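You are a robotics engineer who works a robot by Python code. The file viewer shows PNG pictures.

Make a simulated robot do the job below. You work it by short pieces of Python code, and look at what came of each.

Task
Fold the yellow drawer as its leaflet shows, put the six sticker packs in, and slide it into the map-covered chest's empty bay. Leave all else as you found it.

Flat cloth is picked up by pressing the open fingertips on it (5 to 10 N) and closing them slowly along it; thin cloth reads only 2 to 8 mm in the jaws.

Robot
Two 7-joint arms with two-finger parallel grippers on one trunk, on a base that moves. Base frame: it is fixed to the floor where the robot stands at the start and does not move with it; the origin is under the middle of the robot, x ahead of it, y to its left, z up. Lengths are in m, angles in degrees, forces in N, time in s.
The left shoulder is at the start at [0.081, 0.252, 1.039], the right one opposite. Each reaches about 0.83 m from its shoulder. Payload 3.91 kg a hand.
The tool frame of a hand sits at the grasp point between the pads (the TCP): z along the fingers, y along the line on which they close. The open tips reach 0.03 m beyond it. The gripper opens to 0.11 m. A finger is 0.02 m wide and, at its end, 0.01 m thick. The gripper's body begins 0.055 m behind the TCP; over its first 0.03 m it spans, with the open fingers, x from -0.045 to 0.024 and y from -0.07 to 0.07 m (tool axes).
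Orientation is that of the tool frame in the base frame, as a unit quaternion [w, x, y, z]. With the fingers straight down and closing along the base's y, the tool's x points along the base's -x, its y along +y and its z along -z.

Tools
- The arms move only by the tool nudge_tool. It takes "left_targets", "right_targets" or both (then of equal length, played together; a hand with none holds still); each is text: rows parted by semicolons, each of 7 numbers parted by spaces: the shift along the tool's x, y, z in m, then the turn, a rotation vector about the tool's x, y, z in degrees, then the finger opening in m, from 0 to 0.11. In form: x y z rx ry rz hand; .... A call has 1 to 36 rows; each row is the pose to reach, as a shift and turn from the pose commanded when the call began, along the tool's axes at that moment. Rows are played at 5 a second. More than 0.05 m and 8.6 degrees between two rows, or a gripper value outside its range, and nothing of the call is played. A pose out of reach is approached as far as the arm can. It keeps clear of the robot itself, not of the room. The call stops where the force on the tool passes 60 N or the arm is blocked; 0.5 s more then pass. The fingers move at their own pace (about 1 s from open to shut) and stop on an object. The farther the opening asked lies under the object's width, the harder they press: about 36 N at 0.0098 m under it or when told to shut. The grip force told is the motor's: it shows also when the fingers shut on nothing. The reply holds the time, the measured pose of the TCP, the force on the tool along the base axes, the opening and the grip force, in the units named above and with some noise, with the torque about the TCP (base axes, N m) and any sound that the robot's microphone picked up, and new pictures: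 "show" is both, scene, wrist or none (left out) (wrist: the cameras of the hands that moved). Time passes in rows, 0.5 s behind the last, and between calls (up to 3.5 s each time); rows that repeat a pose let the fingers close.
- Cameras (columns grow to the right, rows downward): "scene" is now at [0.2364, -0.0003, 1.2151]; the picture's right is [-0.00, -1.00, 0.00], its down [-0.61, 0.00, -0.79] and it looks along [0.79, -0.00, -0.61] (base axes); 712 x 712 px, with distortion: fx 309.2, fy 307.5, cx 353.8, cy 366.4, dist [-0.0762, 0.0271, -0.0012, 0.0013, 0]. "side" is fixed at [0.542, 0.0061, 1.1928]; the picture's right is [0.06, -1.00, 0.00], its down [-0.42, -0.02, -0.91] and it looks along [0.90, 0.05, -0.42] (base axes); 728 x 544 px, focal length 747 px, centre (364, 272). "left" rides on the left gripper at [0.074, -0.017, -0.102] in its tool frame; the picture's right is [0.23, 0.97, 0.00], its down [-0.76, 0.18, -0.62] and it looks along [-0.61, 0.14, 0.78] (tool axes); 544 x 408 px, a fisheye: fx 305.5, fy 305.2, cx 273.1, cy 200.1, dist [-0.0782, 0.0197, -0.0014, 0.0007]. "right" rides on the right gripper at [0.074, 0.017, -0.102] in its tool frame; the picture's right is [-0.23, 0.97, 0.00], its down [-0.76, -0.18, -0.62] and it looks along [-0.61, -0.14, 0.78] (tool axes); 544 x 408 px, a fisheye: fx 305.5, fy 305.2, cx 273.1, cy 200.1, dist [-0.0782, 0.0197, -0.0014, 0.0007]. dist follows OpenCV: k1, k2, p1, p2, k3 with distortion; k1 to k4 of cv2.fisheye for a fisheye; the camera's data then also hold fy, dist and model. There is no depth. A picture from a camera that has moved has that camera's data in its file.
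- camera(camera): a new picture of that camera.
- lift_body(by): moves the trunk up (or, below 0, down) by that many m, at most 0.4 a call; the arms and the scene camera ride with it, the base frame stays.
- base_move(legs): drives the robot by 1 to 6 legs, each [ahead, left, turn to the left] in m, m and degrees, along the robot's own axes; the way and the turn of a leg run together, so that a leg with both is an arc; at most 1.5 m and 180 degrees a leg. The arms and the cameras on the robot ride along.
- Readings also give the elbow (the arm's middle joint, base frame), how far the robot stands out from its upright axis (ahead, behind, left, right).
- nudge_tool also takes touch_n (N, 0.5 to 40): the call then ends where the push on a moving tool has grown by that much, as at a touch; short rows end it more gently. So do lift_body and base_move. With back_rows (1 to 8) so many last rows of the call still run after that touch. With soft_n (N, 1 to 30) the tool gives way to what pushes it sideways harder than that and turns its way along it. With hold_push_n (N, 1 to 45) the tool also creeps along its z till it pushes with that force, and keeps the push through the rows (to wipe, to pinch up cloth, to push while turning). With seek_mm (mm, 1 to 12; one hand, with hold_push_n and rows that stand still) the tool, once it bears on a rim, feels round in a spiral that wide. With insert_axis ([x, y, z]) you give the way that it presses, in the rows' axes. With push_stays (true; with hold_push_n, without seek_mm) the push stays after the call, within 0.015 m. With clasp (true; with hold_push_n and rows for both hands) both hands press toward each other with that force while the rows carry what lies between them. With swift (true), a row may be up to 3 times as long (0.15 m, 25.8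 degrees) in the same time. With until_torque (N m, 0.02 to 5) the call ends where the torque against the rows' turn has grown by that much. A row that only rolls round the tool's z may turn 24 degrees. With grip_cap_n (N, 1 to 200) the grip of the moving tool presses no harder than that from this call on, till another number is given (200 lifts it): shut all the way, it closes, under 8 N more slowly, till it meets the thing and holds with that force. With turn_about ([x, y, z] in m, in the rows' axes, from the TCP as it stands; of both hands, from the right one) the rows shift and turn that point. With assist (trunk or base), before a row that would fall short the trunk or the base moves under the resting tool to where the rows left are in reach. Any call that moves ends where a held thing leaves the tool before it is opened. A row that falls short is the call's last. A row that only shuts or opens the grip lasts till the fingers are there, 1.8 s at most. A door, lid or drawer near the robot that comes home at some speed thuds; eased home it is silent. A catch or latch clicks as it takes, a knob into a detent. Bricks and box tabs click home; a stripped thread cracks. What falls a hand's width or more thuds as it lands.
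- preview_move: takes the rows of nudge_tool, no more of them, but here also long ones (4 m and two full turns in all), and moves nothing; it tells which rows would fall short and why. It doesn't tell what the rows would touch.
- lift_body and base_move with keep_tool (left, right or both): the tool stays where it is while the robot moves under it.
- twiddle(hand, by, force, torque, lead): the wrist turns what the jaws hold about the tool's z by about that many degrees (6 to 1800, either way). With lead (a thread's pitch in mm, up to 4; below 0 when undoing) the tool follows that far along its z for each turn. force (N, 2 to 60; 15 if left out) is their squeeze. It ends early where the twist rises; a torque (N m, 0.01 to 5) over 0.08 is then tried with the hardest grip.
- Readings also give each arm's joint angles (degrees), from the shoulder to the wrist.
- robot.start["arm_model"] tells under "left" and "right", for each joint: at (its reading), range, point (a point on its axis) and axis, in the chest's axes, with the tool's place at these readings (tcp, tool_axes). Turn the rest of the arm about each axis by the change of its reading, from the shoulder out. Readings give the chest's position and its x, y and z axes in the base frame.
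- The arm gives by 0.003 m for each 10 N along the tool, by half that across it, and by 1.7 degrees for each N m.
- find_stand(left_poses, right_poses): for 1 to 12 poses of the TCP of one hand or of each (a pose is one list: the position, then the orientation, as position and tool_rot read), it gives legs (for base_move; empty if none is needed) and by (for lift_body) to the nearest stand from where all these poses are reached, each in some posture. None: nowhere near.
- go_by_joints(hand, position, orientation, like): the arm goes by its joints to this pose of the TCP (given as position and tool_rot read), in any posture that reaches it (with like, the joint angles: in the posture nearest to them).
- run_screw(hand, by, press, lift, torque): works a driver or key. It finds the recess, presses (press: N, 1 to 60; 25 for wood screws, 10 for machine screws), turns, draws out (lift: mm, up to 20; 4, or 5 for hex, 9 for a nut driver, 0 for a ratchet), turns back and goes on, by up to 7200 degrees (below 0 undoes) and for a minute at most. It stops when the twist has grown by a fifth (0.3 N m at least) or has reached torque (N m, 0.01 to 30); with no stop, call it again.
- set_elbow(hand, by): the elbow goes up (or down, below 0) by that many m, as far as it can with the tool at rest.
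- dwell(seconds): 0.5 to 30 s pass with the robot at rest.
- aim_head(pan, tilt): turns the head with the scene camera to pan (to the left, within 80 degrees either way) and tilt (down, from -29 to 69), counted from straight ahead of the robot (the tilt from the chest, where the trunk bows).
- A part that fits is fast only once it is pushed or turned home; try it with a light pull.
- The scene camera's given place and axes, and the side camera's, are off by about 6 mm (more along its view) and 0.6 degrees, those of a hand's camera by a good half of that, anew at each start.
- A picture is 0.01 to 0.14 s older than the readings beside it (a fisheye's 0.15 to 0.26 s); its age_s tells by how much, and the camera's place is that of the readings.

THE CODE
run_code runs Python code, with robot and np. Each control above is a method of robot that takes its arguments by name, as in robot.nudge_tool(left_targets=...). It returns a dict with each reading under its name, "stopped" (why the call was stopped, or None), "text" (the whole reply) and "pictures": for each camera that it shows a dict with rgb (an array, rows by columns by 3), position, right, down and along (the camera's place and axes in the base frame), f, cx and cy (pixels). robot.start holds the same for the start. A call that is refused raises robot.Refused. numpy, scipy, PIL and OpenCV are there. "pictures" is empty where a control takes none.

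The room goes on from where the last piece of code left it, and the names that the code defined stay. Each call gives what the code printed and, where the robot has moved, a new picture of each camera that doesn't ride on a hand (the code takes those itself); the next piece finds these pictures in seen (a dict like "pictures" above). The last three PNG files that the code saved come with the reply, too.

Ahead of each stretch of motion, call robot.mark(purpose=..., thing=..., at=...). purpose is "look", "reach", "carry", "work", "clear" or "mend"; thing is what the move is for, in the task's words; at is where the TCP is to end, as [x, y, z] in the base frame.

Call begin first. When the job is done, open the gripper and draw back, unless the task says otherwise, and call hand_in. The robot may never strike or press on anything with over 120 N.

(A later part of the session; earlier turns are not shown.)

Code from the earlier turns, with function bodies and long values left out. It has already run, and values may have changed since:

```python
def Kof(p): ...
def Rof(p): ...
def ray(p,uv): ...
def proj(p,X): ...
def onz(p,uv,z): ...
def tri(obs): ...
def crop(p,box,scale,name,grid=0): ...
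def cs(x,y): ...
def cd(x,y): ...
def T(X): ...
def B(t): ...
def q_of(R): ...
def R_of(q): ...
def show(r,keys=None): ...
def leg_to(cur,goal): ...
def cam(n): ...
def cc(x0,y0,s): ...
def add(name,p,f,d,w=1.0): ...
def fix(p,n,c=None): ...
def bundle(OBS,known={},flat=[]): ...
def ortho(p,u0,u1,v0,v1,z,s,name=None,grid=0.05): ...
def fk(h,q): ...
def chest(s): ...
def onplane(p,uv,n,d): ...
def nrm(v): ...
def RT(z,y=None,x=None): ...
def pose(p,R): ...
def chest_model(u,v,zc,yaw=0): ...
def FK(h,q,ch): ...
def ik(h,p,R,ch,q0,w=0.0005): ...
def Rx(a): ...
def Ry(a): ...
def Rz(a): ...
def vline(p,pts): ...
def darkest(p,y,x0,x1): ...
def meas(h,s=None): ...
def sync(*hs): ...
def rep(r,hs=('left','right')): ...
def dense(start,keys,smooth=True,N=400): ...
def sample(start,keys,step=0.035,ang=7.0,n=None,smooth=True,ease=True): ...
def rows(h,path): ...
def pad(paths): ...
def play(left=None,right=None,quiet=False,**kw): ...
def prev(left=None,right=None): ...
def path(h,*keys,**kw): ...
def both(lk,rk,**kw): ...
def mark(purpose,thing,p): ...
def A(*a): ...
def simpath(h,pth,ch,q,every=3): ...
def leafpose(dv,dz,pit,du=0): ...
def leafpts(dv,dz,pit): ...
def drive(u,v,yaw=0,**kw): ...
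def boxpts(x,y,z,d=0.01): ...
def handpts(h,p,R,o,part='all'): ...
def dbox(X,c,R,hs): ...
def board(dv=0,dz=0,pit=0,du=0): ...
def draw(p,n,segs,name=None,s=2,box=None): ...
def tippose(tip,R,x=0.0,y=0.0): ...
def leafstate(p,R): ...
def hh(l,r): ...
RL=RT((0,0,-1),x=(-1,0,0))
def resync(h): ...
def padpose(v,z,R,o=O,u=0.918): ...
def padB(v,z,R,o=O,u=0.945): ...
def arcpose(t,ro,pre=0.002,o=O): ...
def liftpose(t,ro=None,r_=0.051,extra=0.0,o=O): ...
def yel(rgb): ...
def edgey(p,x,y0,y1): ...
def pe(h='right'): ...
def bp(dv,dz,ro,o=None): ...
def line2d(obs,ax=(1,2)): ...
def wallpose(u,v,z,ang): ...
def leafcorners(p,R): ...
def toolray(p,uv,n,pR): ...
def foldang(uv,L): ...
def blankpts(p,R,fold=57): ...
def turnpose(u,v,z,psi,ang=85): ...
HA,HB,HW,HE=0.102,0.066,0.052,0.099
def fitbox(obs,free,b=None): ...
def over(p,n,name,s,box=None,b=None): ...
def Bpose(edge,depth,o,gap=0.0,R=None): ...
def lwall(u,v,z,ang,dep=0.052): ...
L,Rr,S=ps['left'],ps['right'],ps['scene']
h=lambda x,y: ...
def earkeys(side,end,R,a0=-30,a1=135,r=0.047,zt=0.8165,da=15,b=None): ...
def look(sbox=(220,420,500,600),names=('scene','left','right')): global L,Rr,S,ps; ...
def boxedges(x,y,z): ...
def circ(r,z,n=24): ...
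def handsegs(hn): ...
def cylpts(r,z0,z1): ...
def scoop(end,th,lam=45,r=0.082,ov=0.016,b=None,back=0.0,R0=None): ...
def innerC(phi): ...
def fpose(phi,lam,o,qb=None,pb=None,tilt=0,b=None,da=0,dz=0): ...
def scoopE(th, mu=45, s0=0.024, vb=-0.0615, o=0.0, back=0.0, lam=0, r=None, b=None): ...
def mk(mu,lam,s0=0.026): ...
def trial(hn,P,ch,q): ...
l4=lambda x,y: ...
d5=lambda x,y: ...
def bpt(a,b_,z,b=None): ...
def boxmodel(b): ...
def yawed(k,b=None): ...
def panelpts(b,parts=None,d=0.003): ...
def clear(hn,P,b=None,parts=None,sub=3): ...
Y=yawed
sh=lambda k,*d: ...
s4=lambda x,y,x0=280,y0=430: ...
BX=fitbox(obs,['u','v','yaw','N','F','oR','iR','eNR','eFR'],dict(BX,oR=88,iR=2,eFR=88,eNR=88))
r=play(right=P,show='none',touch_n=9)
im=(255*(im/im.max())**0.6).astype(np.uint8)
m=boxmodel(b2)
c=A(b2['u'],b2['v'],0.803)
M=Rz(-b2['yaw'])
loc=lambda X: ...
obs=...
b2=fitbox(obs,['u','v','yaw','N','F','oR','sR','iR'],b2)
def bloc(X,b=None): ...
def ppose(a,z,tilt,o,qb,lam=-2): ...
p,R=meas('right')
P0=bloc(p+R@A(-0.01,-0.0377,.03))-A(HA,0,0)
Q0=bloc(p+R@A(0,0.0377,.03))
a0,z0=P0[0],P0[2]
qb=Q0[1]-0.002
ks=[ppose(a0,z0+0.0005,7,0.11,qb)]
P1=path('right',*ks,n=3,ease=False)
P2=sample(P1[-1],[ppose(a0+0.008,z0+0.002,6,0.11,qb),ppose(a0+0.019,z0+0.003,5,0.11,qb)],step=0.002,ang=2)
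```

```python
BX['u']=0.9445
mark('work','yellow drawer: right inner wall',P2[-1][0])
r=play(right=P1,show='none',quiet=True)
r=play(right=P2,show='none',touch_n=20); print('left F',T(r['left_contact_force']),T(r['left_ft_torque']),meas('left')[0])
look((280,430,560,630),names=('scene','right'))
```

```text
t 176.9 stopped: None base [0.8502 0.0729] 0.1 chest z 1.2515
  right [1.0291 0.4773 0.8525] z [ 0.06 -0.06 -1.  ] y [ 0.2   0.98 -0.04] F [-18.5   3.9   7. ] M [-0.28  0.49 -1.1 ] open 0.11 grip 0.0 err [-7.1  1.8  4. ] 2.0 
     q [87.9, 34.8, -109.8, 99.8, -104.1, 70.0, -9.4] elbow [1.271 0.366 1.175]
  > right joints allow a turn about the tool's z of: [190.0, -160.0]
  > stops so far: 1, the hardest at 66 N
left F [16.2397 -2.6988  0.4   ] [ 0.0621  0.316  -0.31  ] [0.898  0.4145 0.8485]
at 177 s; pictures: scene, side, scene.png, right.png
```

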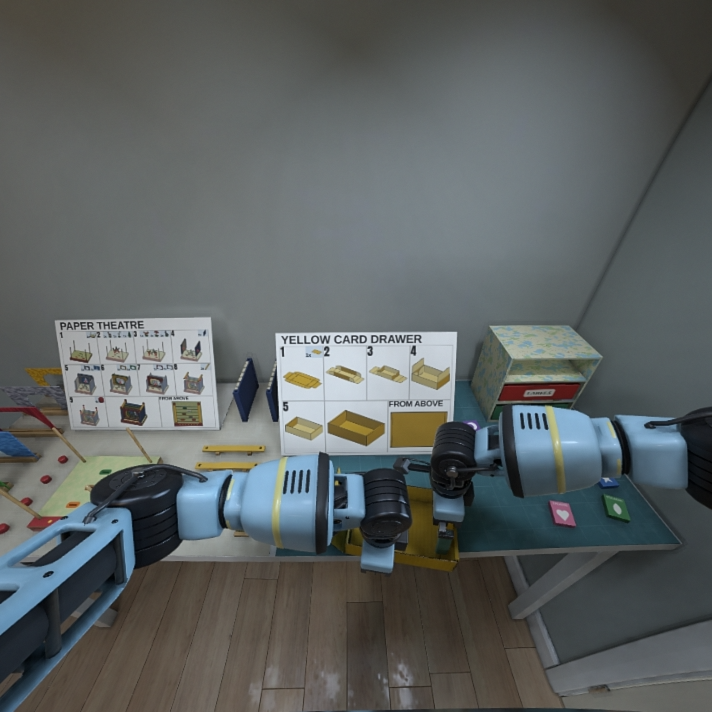

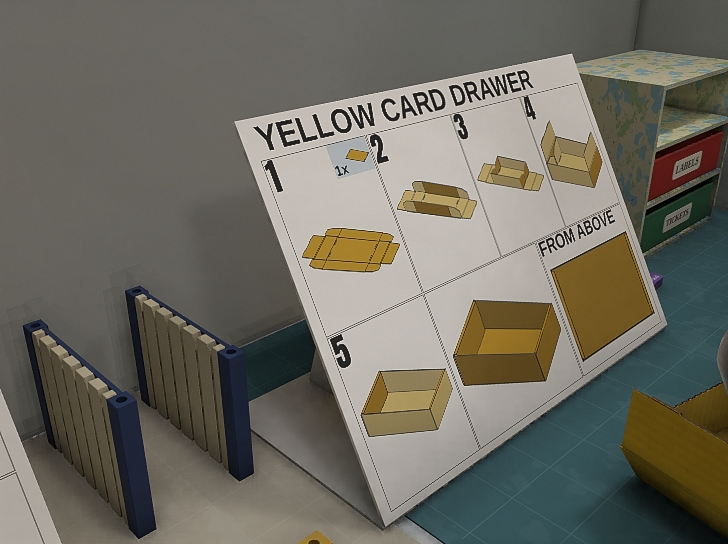

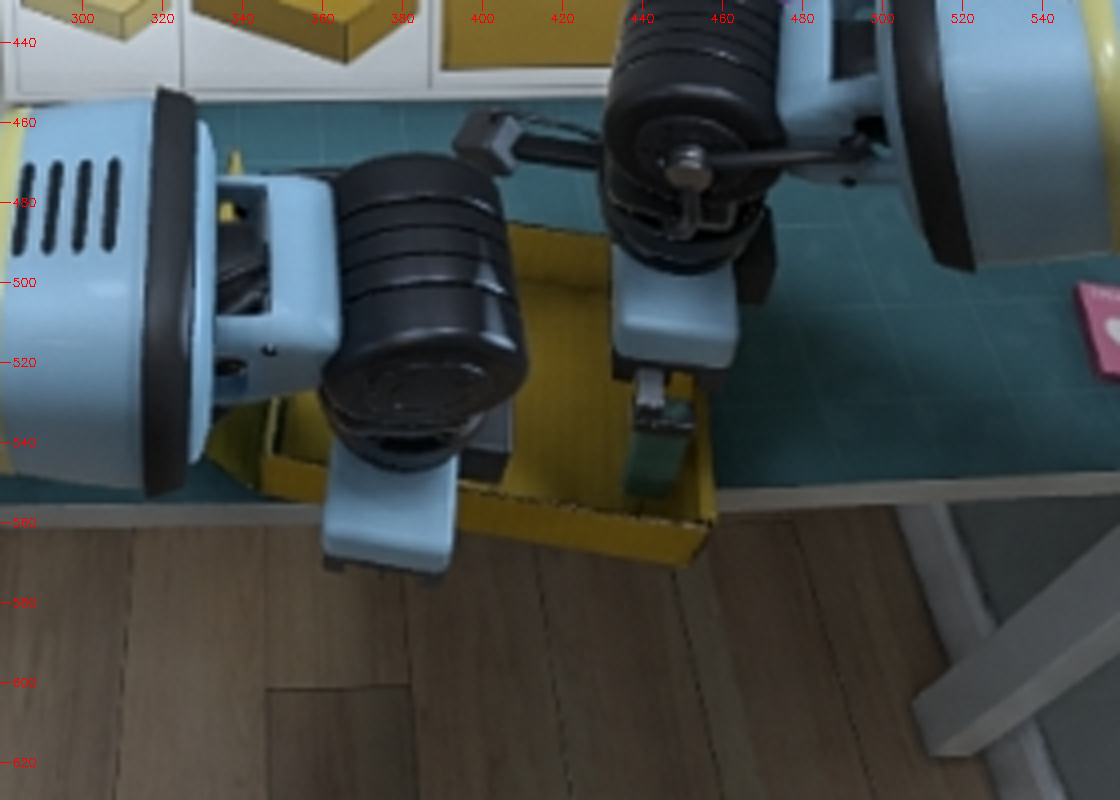

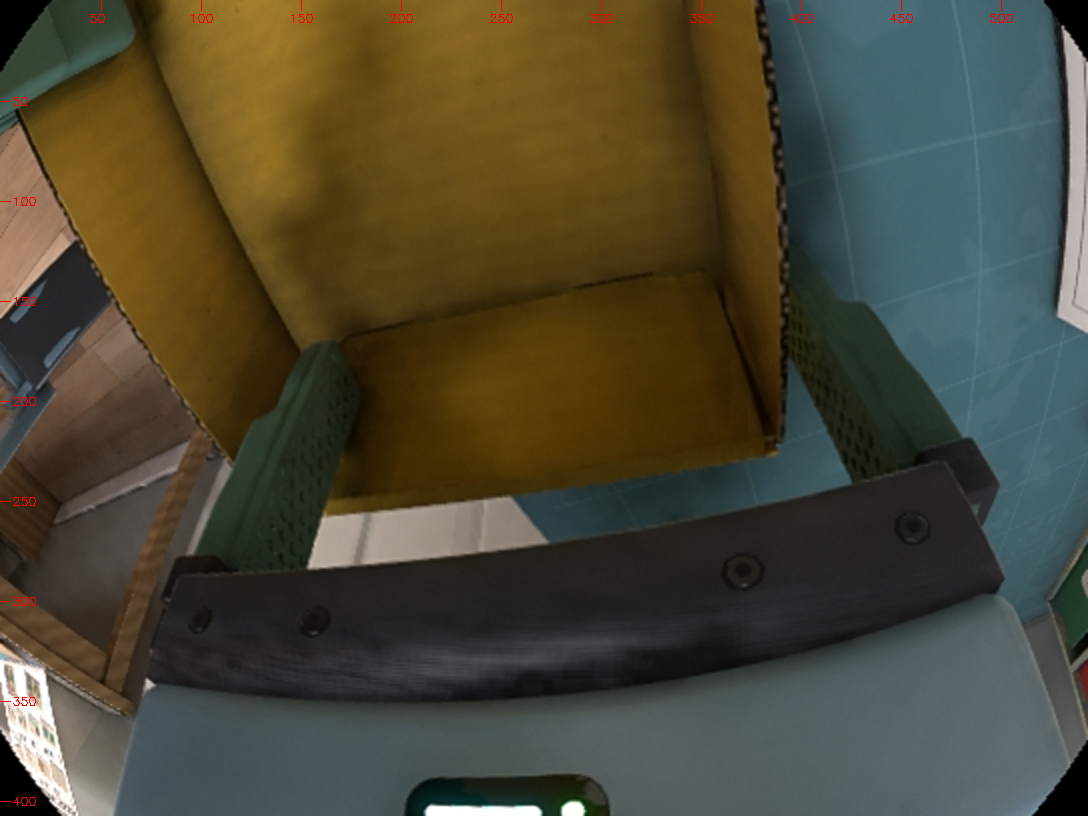

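```python
def avg(n,k=6):
    pp=[cam(n) for _ in range(k)]; q=dict(pp[-1]); q['rgb']=np.mean([x['rgb'].astype(float) for x in pp],0).round().astype(np.uint8); return q
Rr=avg('right'); S=avg('scene')
def enh(p,g=0.6):
    im=p['rgb'].astype(float); return (255*np.clip(im/np.percentile(im,99),0,1)**g).astype(np.uint8)
crop(enh(Rr),(270,110,410,250),8,'/tmp/right2.png',10)
crop(enh(Rr),(90,140,290,270),6,'/tmp/right.png',10)
crop(enh(S),(415,520,475,580),16,'/tmp/scene.png',10);
```

```text
at 177 s; pictures: right2.png, right.png, scene.png
```

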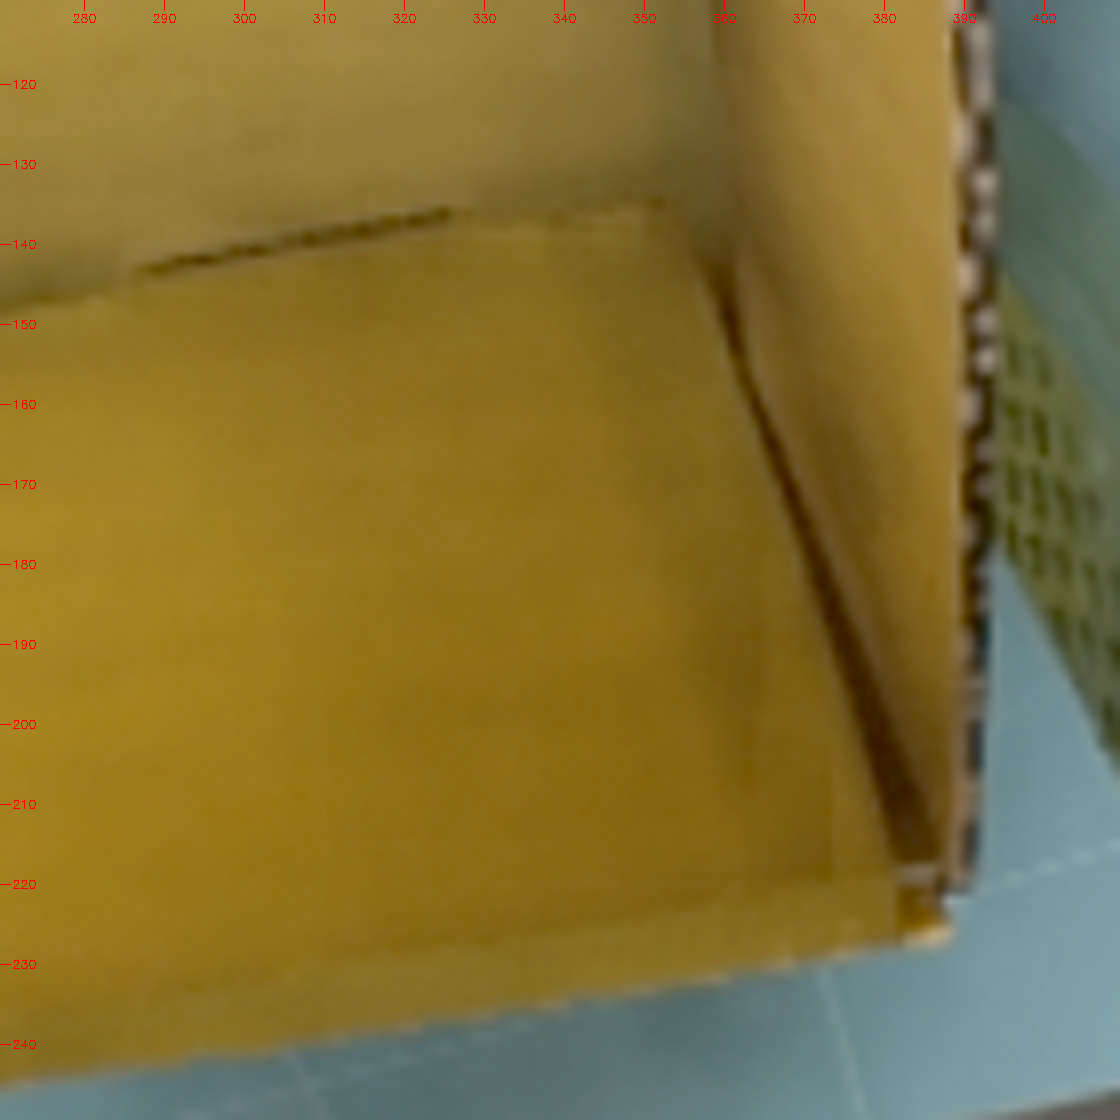

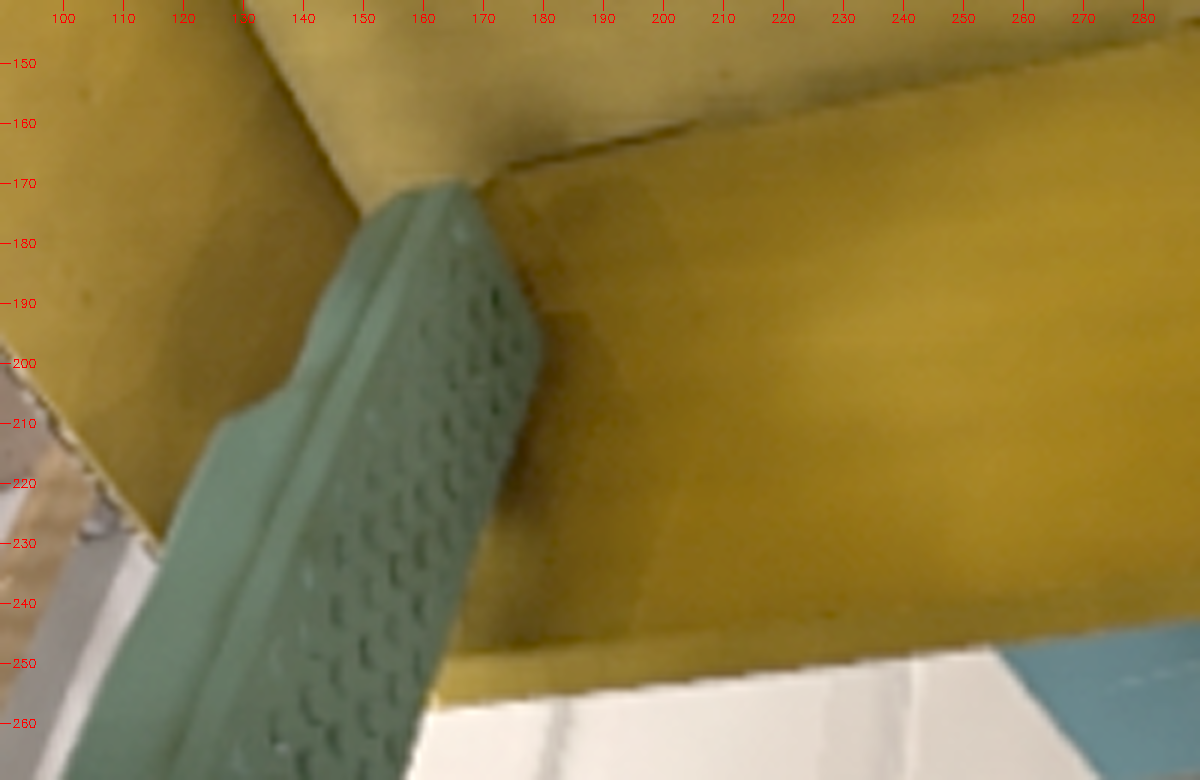

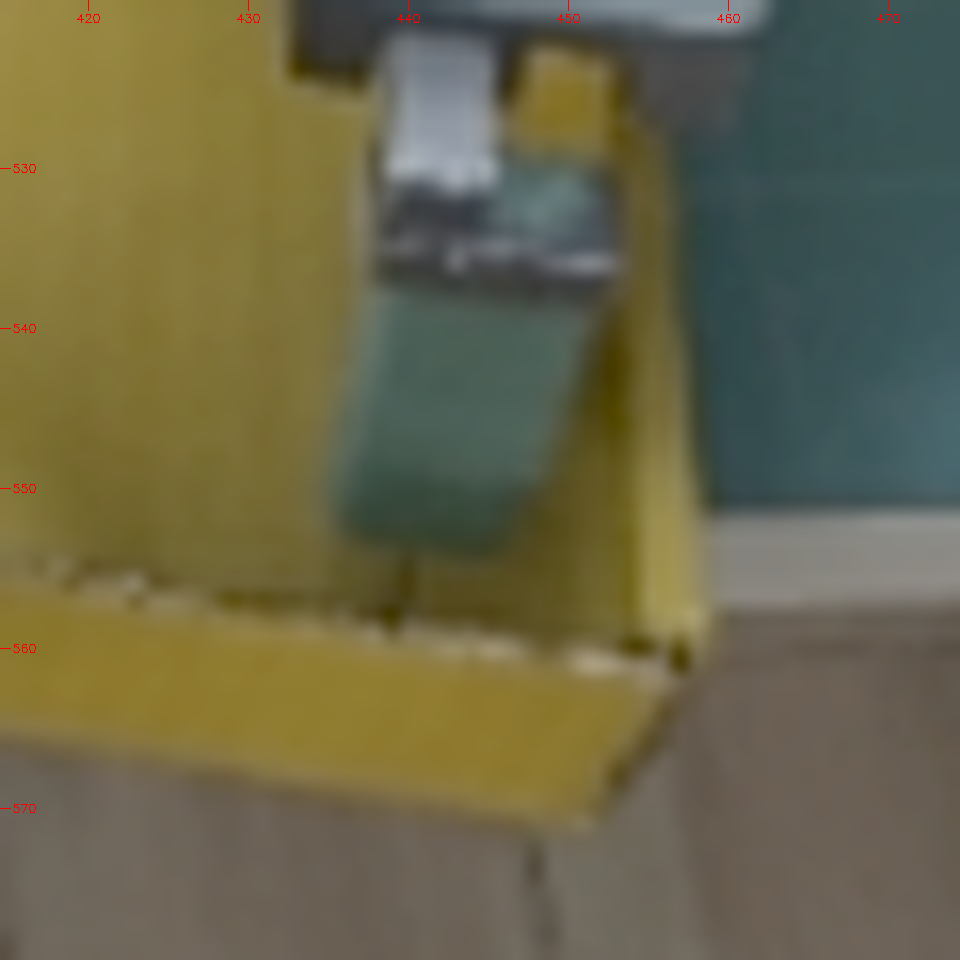

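```python
obs=[(Rr,'right','F',2,(389.5,221.5)),(Rr,'right','F',(1,2),(391,120)),(Rr,'right','F',(1,2),h(765,20)),(Rr,'right','F',(0,3),(358.5,115)),(Rr,'right','F',(0,3),h(695,60)),(Rr,'right','N',(1,2),(100,210)),(Rr,'right','N',(1,2),h(25,122)),(Rr,'right','N',(0,3),(140,159)),(Rr,'right','N',(0,3),h(160,85)),
 (Rr,'right','iR',2,(353,135)),(Rr,'right','iR',(1,2),(250,152)),(Rr,'right','oR',2,(388,227)),(Rr,'right','oR',(1,2),(200,254.5)),(Rr,'right','iR',3,(381.5,218)),(Rr,'right','iR',(0,3),(200,245)),
 (S,'scene','N',2,(457,561.5)),(S,'scene','N',3,(450.5,571)),(S,'scene','N',0,s4(262,493)),(S,'scene','N',1,s4(264,455)),(S,'scene','iR',(1,2),(439.5,557))]
b2=fitbox(obs,['u','v','yaw','N','F','oR','sR','iR'],dict(BX))
over(Rr,'right','/tmp/right.png',4,(130,110,410,270),b=b2)
m=boxmodel(b2); print(bloc(m['iR'],b2)-A(HA,0,0)); p,R=meas('right'); print('P outer corner',bloc(p+R@A(-0.01,-0.056,.03),b2)-A(HA,0,0))
```

```text
{'u': 0.9526, 'v': 0.4717, 'yaw': -10.2248, 'N': 88.0462, 'F': 87.032, 'oR': 89.22, 'sR': 96.0046, 'iR': 64.8343} res [ 2.  -0.6  1.  -2.3  1.5 -0.4 -0.7  0.4  0.8  3.7  2.2 -1.4 -0.8 -3.3 -0.4  0.7 -2.9  0.3 -0.3  0.7 -0.5  1.  -0.7  0.8  0.3 -0.3 -0.1 -1.3]
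[[-0.0053 -0.0625  0.0516]
 [-0.0223 -0.0615  0.0046]
 [-0.0223  0.0615  0.0046]
 [-0.0053  0.0625  0.0516]]
P outer corner [-0.0167 -0.0383  0.0227]
at 177 s; pictures: right.png
```

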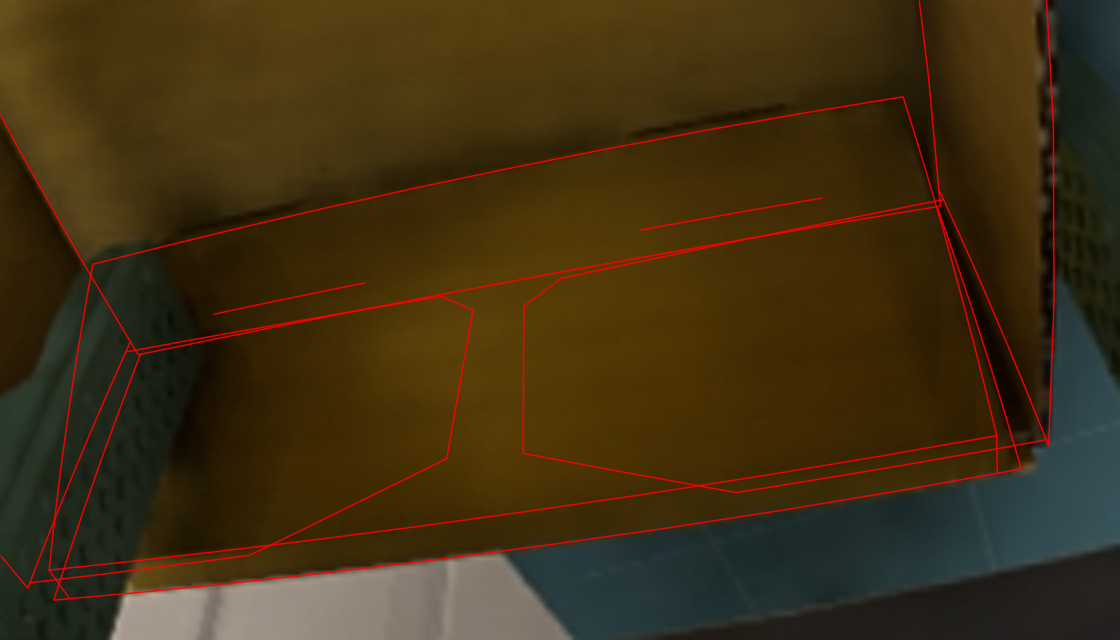

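```python
BX.update(u=0.948,v=0.4738,yaw=-9.7)
qb=0.0688
P1=path('right',ppose(-0.019,0.016,4,0.11,qb,lam=-1),ppose(-0.027,0.0042,2,0.11,qb,lam=0),step=0.007,ang=3)
print(len(P1),min(hh(list(meas('left'))+[0.0],k) for k in P1))
mark('mend','yellow drawer: right inner wall, fingertip to its foot',P1[-1][0])
r=play(right=P1,show='none'); print('left F',T(r['left_contact_force']),T(r['left_ft_torque']),meas('left')[0])
look((280,430,560,630),names=('right',))
```

```text
6 0.014331181165085059
t 178.4 stopped: None base [0.8503 0.0729] 0.1 chest z 1.2514
  right [1.015  0.4787 0.8371] z [ 0.04 -0.01 -1.  ] y [ 0.17  0.99 -0.  ] F [-0.6  1.7  0.8] M [-0.01  0.03 -0.06] open 0.11 grip 0.1 err [1.7 2.1 0.3] 0.4 
     q [85.9, 33.4, -110.1, 99.6, -108.4, 67.5, -7.7] elbow [1.26  0.368 1.163]
  > right joints allow a turn about the tool's z of: [190.0, -170.0]
  > stops so far: 1, the hardest at 66 N
left F [ 1.0914 -2.8034  0.2   ] [ 0.0209 -0.0079 -0.13  ] [0.8927 0.416  0.8498]
at 178 s; pictures: scene, side, right.png
```

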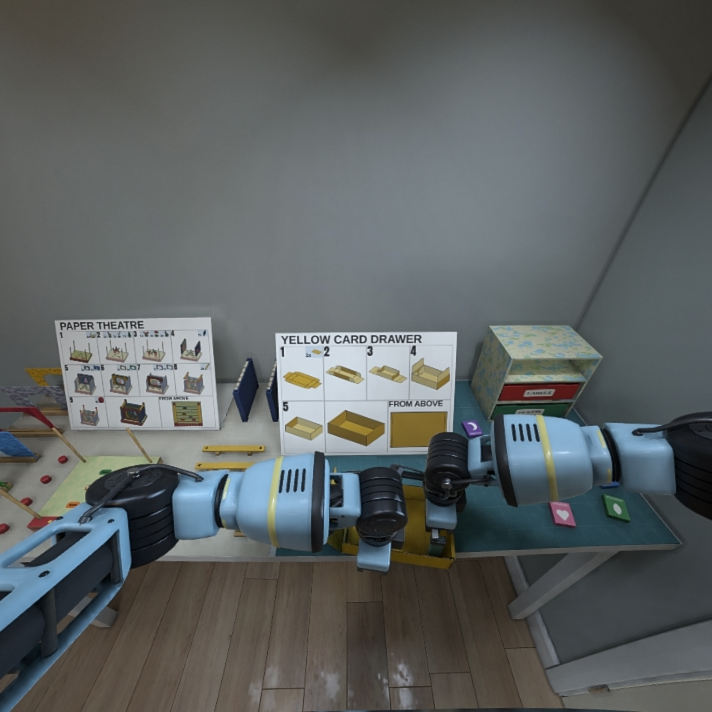

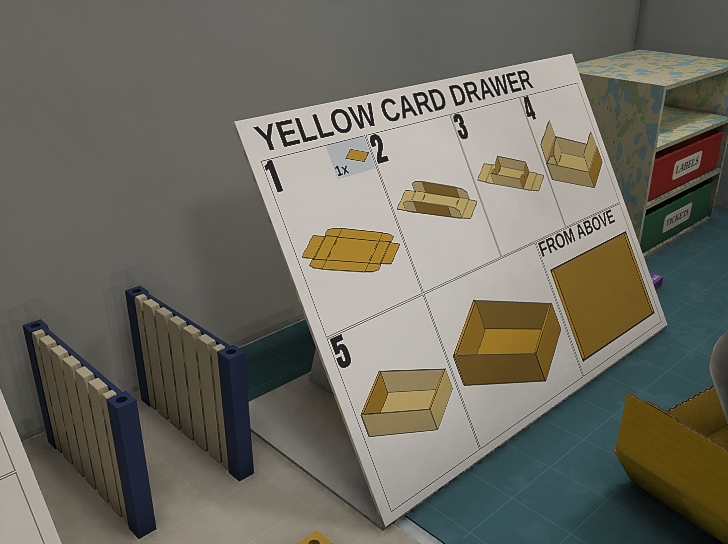

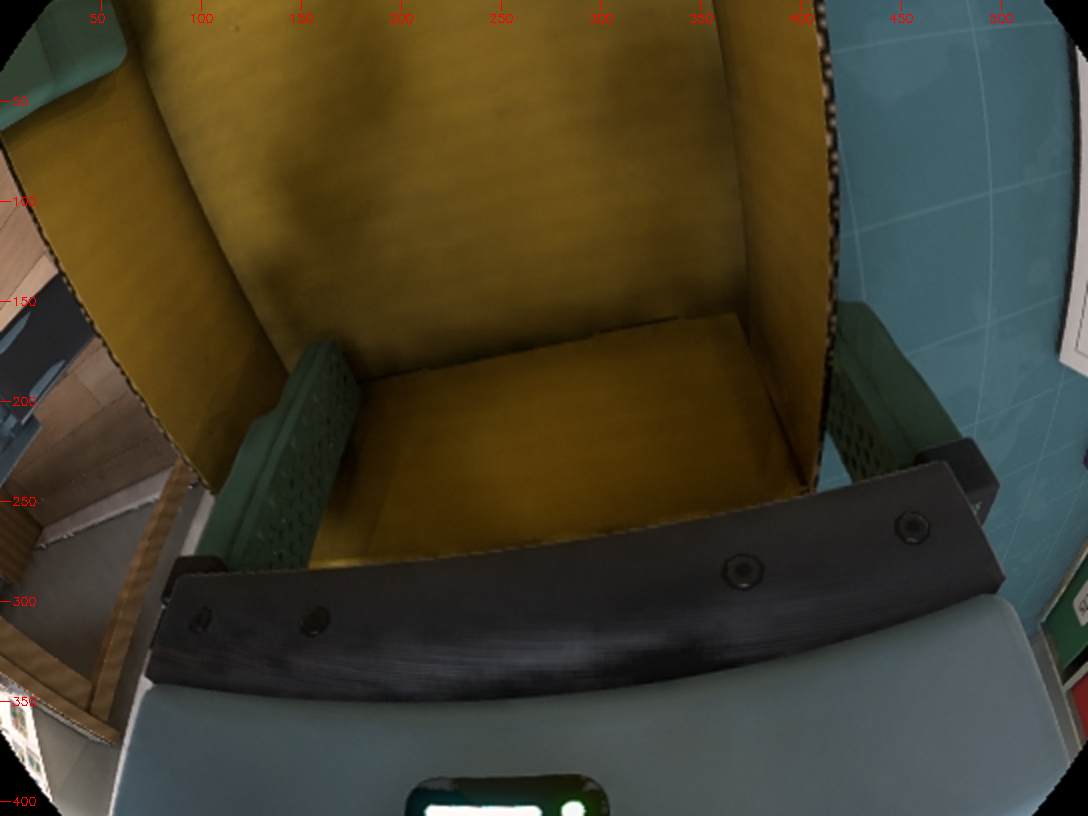

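```python
qb=0.0697
P2=path('right',ppose(-0.022,0.003,2,0.11,qb,lam=0),ppose(-0.012,0.0018,2.5,0.11,qb,lam=0),ppose(0.004,0.0015,3,0.11,qb,lam=0),step=0.002,ang=3)
mark('work','yellow drawer: right inner wall',P2[-5][0])
r=play(right=P2,show='none',touch_n=23); print('left F',T(r['left_contact_force']),T(r['left_ft_torque']),meas('left')[0])
look((280,430,560,630),names=('scene','right'))
```

```text
t 182.1 stopped: None base [0.8502 0.0729] 0.1 chest z 1.2515
  right [1.0382 0.4729 0.8362] z [ 0.04 -0.01 -1.  ] y [ 0.19  0.98 -0.01] F [-16.9   1.4   3.6] M [-0.11  0.35 -0.95] open 0.11 grip 0.1 err [-5.4  0.5  2.3] 1.8 
     q [85.8, 37.0, -110.3, 101.2, -108.7, 66.7, -8.2] elbow [1.282 0.359 1.167]
  > right joints allow a turn about the tool's z of: [190.0, -170.0]
  > stops so far: 1, the hardest at 66 N
left F [15.273  -2.0942  0.4   ] [ 0.0198 -0.0362 -0.19  ] [0.8983 0.4147 0.8498]
at 182 s; pictures: scene, side, scene.png, right.png
```

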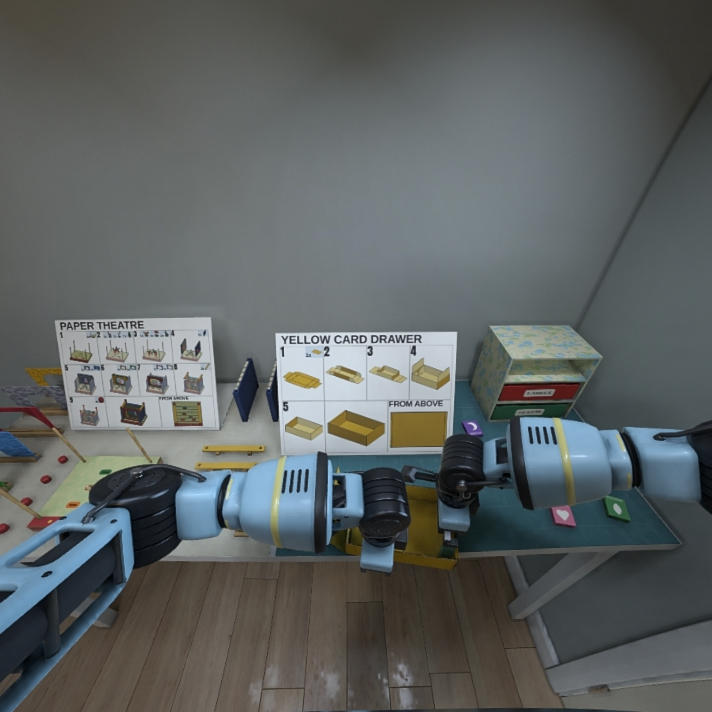

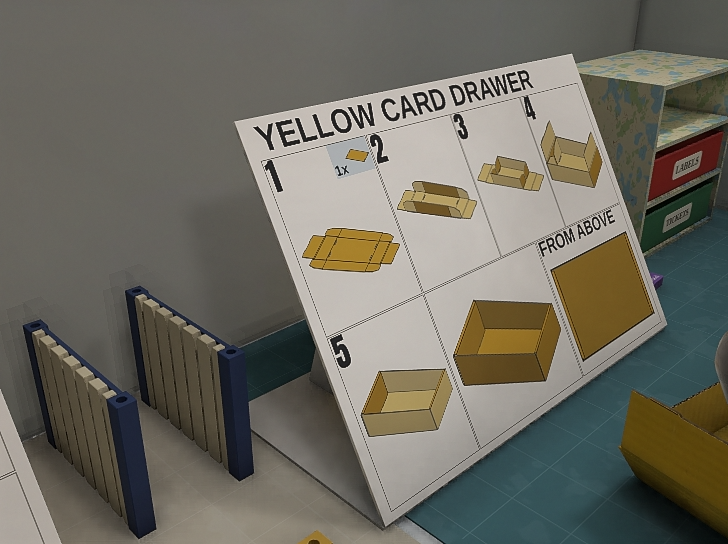

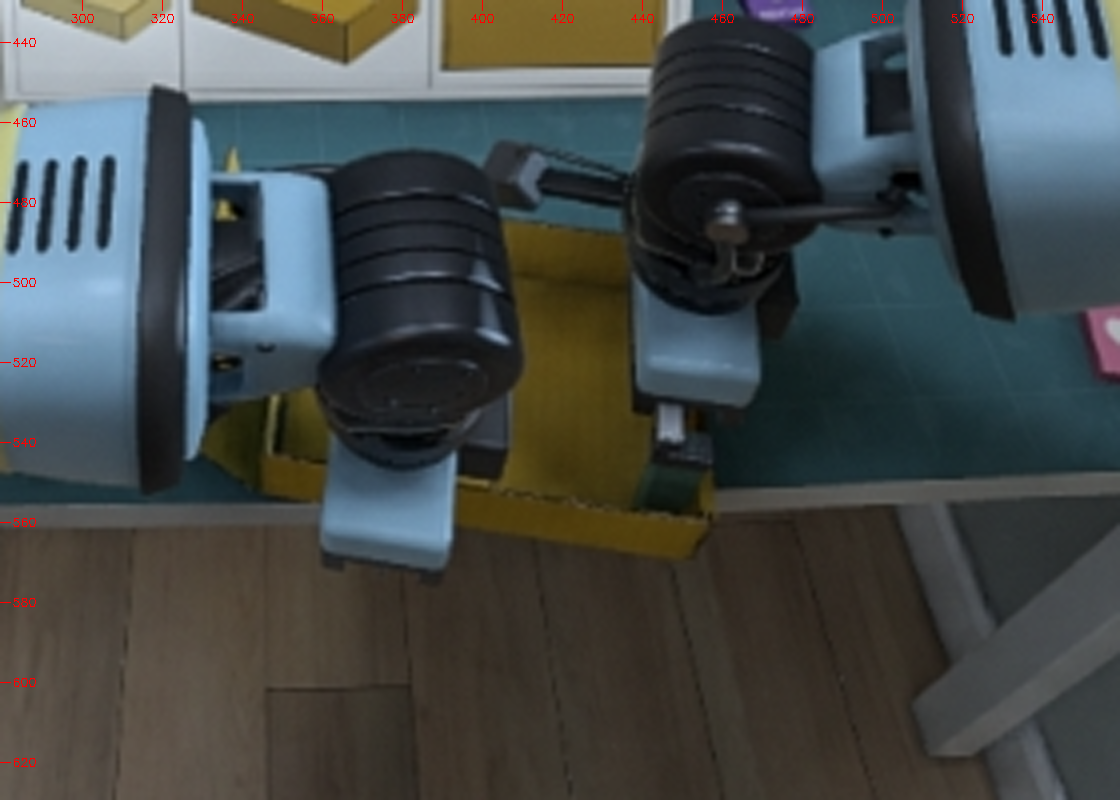

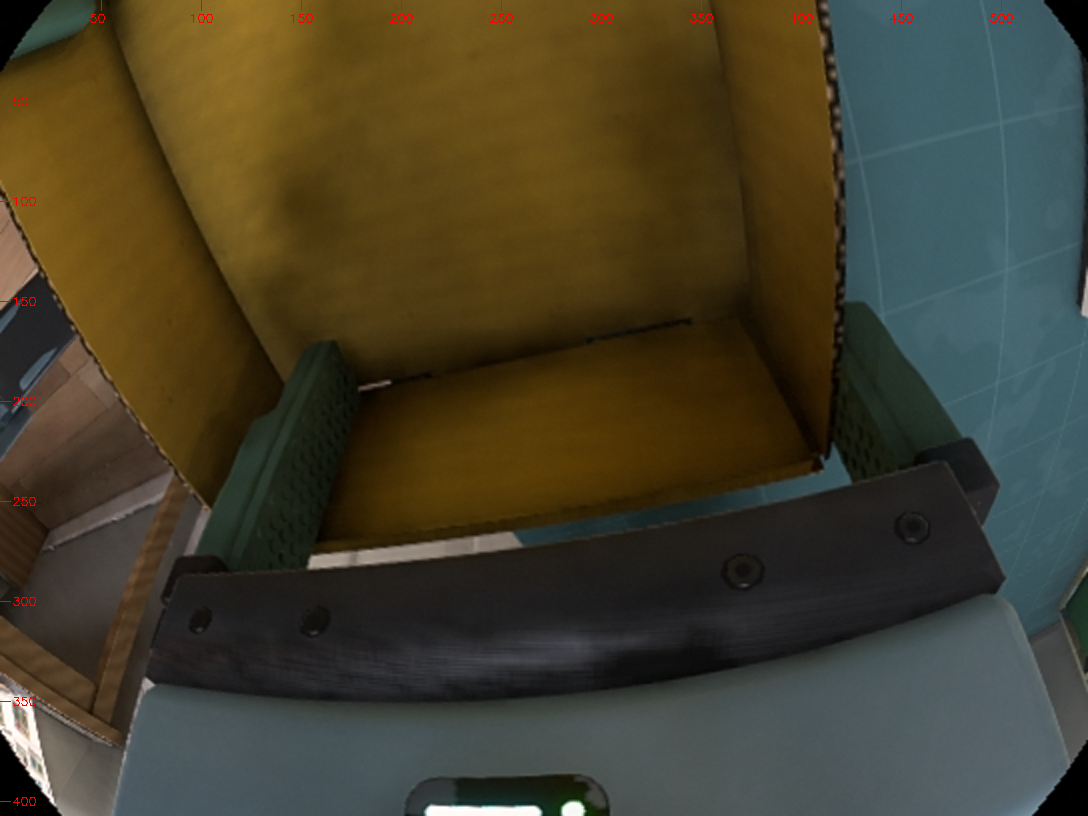

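```python
print(r['text'][-400:])
Rr=avg('right')
crop(enh(Rr),(280,130,430,250),8,'/tmp/right2.png',10)
crop(enh(Rr),(130,160,290,290),7,'/tmp/right.png',10);
```

```text
, 1.167]
right joints allow a turn about the tool's z of: [190.0, -170.0]
trunk travel left (down, up): [-0.501, 0.013]
robot x, y, heading: [0.6741, -0.5232, 47.4]
stands out: [0.472, 0.28, 0.321, 0.504]
chest position: [0.6691, -0.5265, 1.2515]
chest axes: [[0.6674, 0.7223, -0.181], [-0.7345, 0.6786, 0.0], [0.1228, 0.133, 0.9835]]
head pan, tilt: [-0.2, 37.7]
stops so far: 1, the hardest at 66 N
at 182 s; pictures: right2.png, right.png
```

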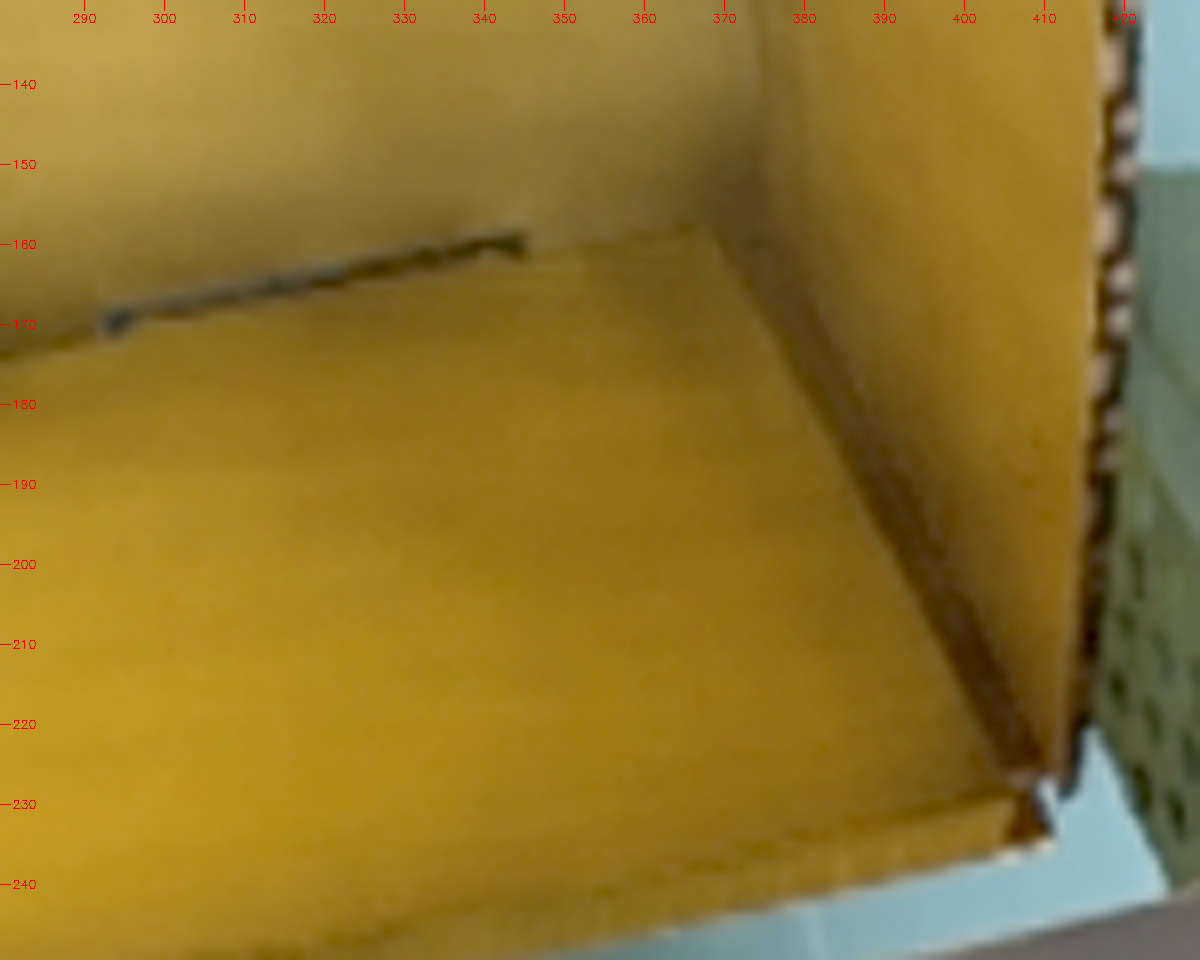

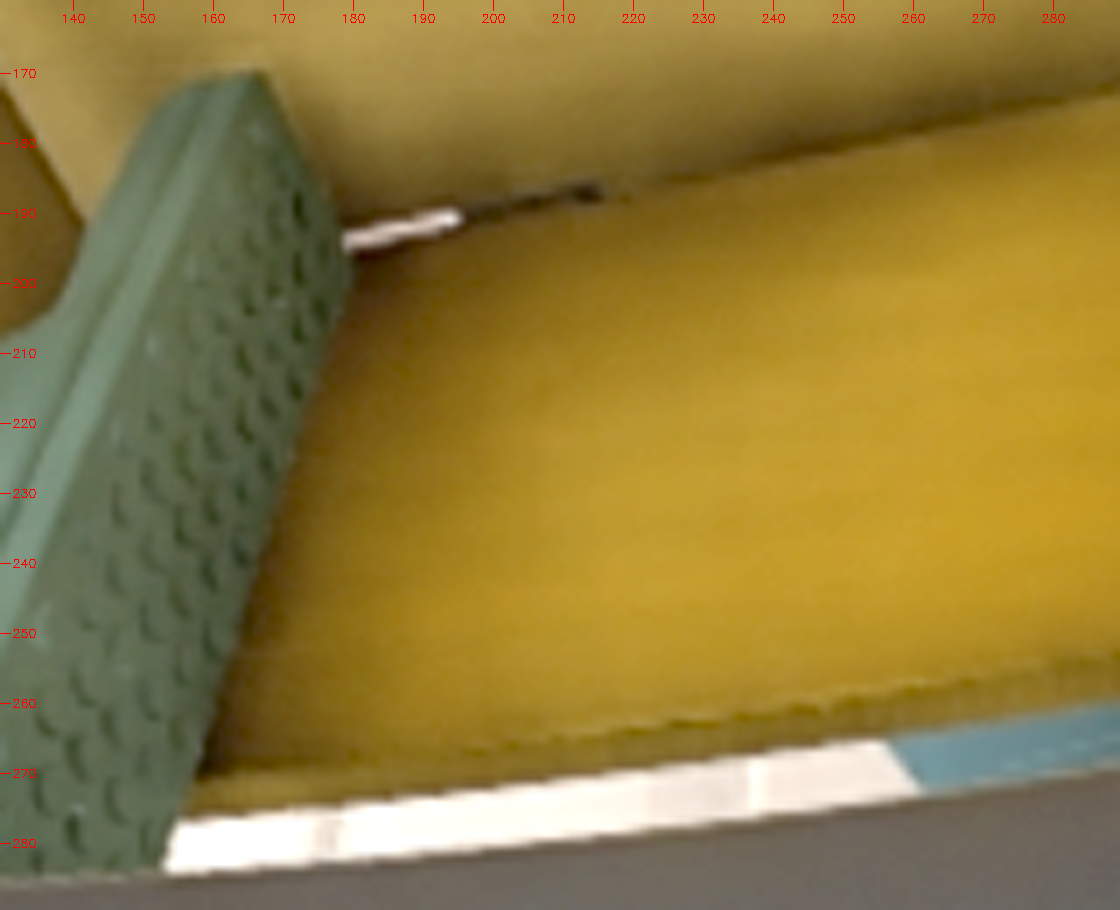

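```python
P3=path('right',ppose(-0.0035,0.0022,2.5,0.11,qb,lam=0),step=0.002,ang=3)
mark('work','yellow drawer: right inner wall',P3[-1][0])
r=play(right=P3,show='none'); print('left F',T(r['left_contact_force']),T(r['left_ft_torque']),meas('left')[0])
Rr=avg('right')
crop(enh(Rr),(280,130,430,250),8,'/tmp/right2.png',10)
crop(enh(Rr),(130,160,290,290),7,'/tmp/right.png',10);
```

```text
t 183.4 stopped: None base [0.8503 0.0729] 0.1 chest z 1.2515
  right [1.0348 0.4733 0.8356] z [ 0.03 -0.01 -1.  ] y [ 0.18  0.98 -0.01] F [-9.2  0.8  1.2] M [-0.08  0.18 -0.58] open 0.11 grip 0.1 err [-1.7 -0.3  0.9] 1.0 
     q [85.7, 36.5, -110.2, 100.9, -108.8, 66.7, -8.6] elbow [1.277 0.361 1.167]
  > right joints allow a turn about the tool's z of: [190.0, -170.0]
  > stops so far: 1, the hardest at 66 N
left F [ 9.1742 -2.4175  0.2   ] [ 0.065   0.0328 -0.26  ] [0.896  0.4157 0.8502]
at 183 s; pictures: scene, side, right2.png, right.png
```

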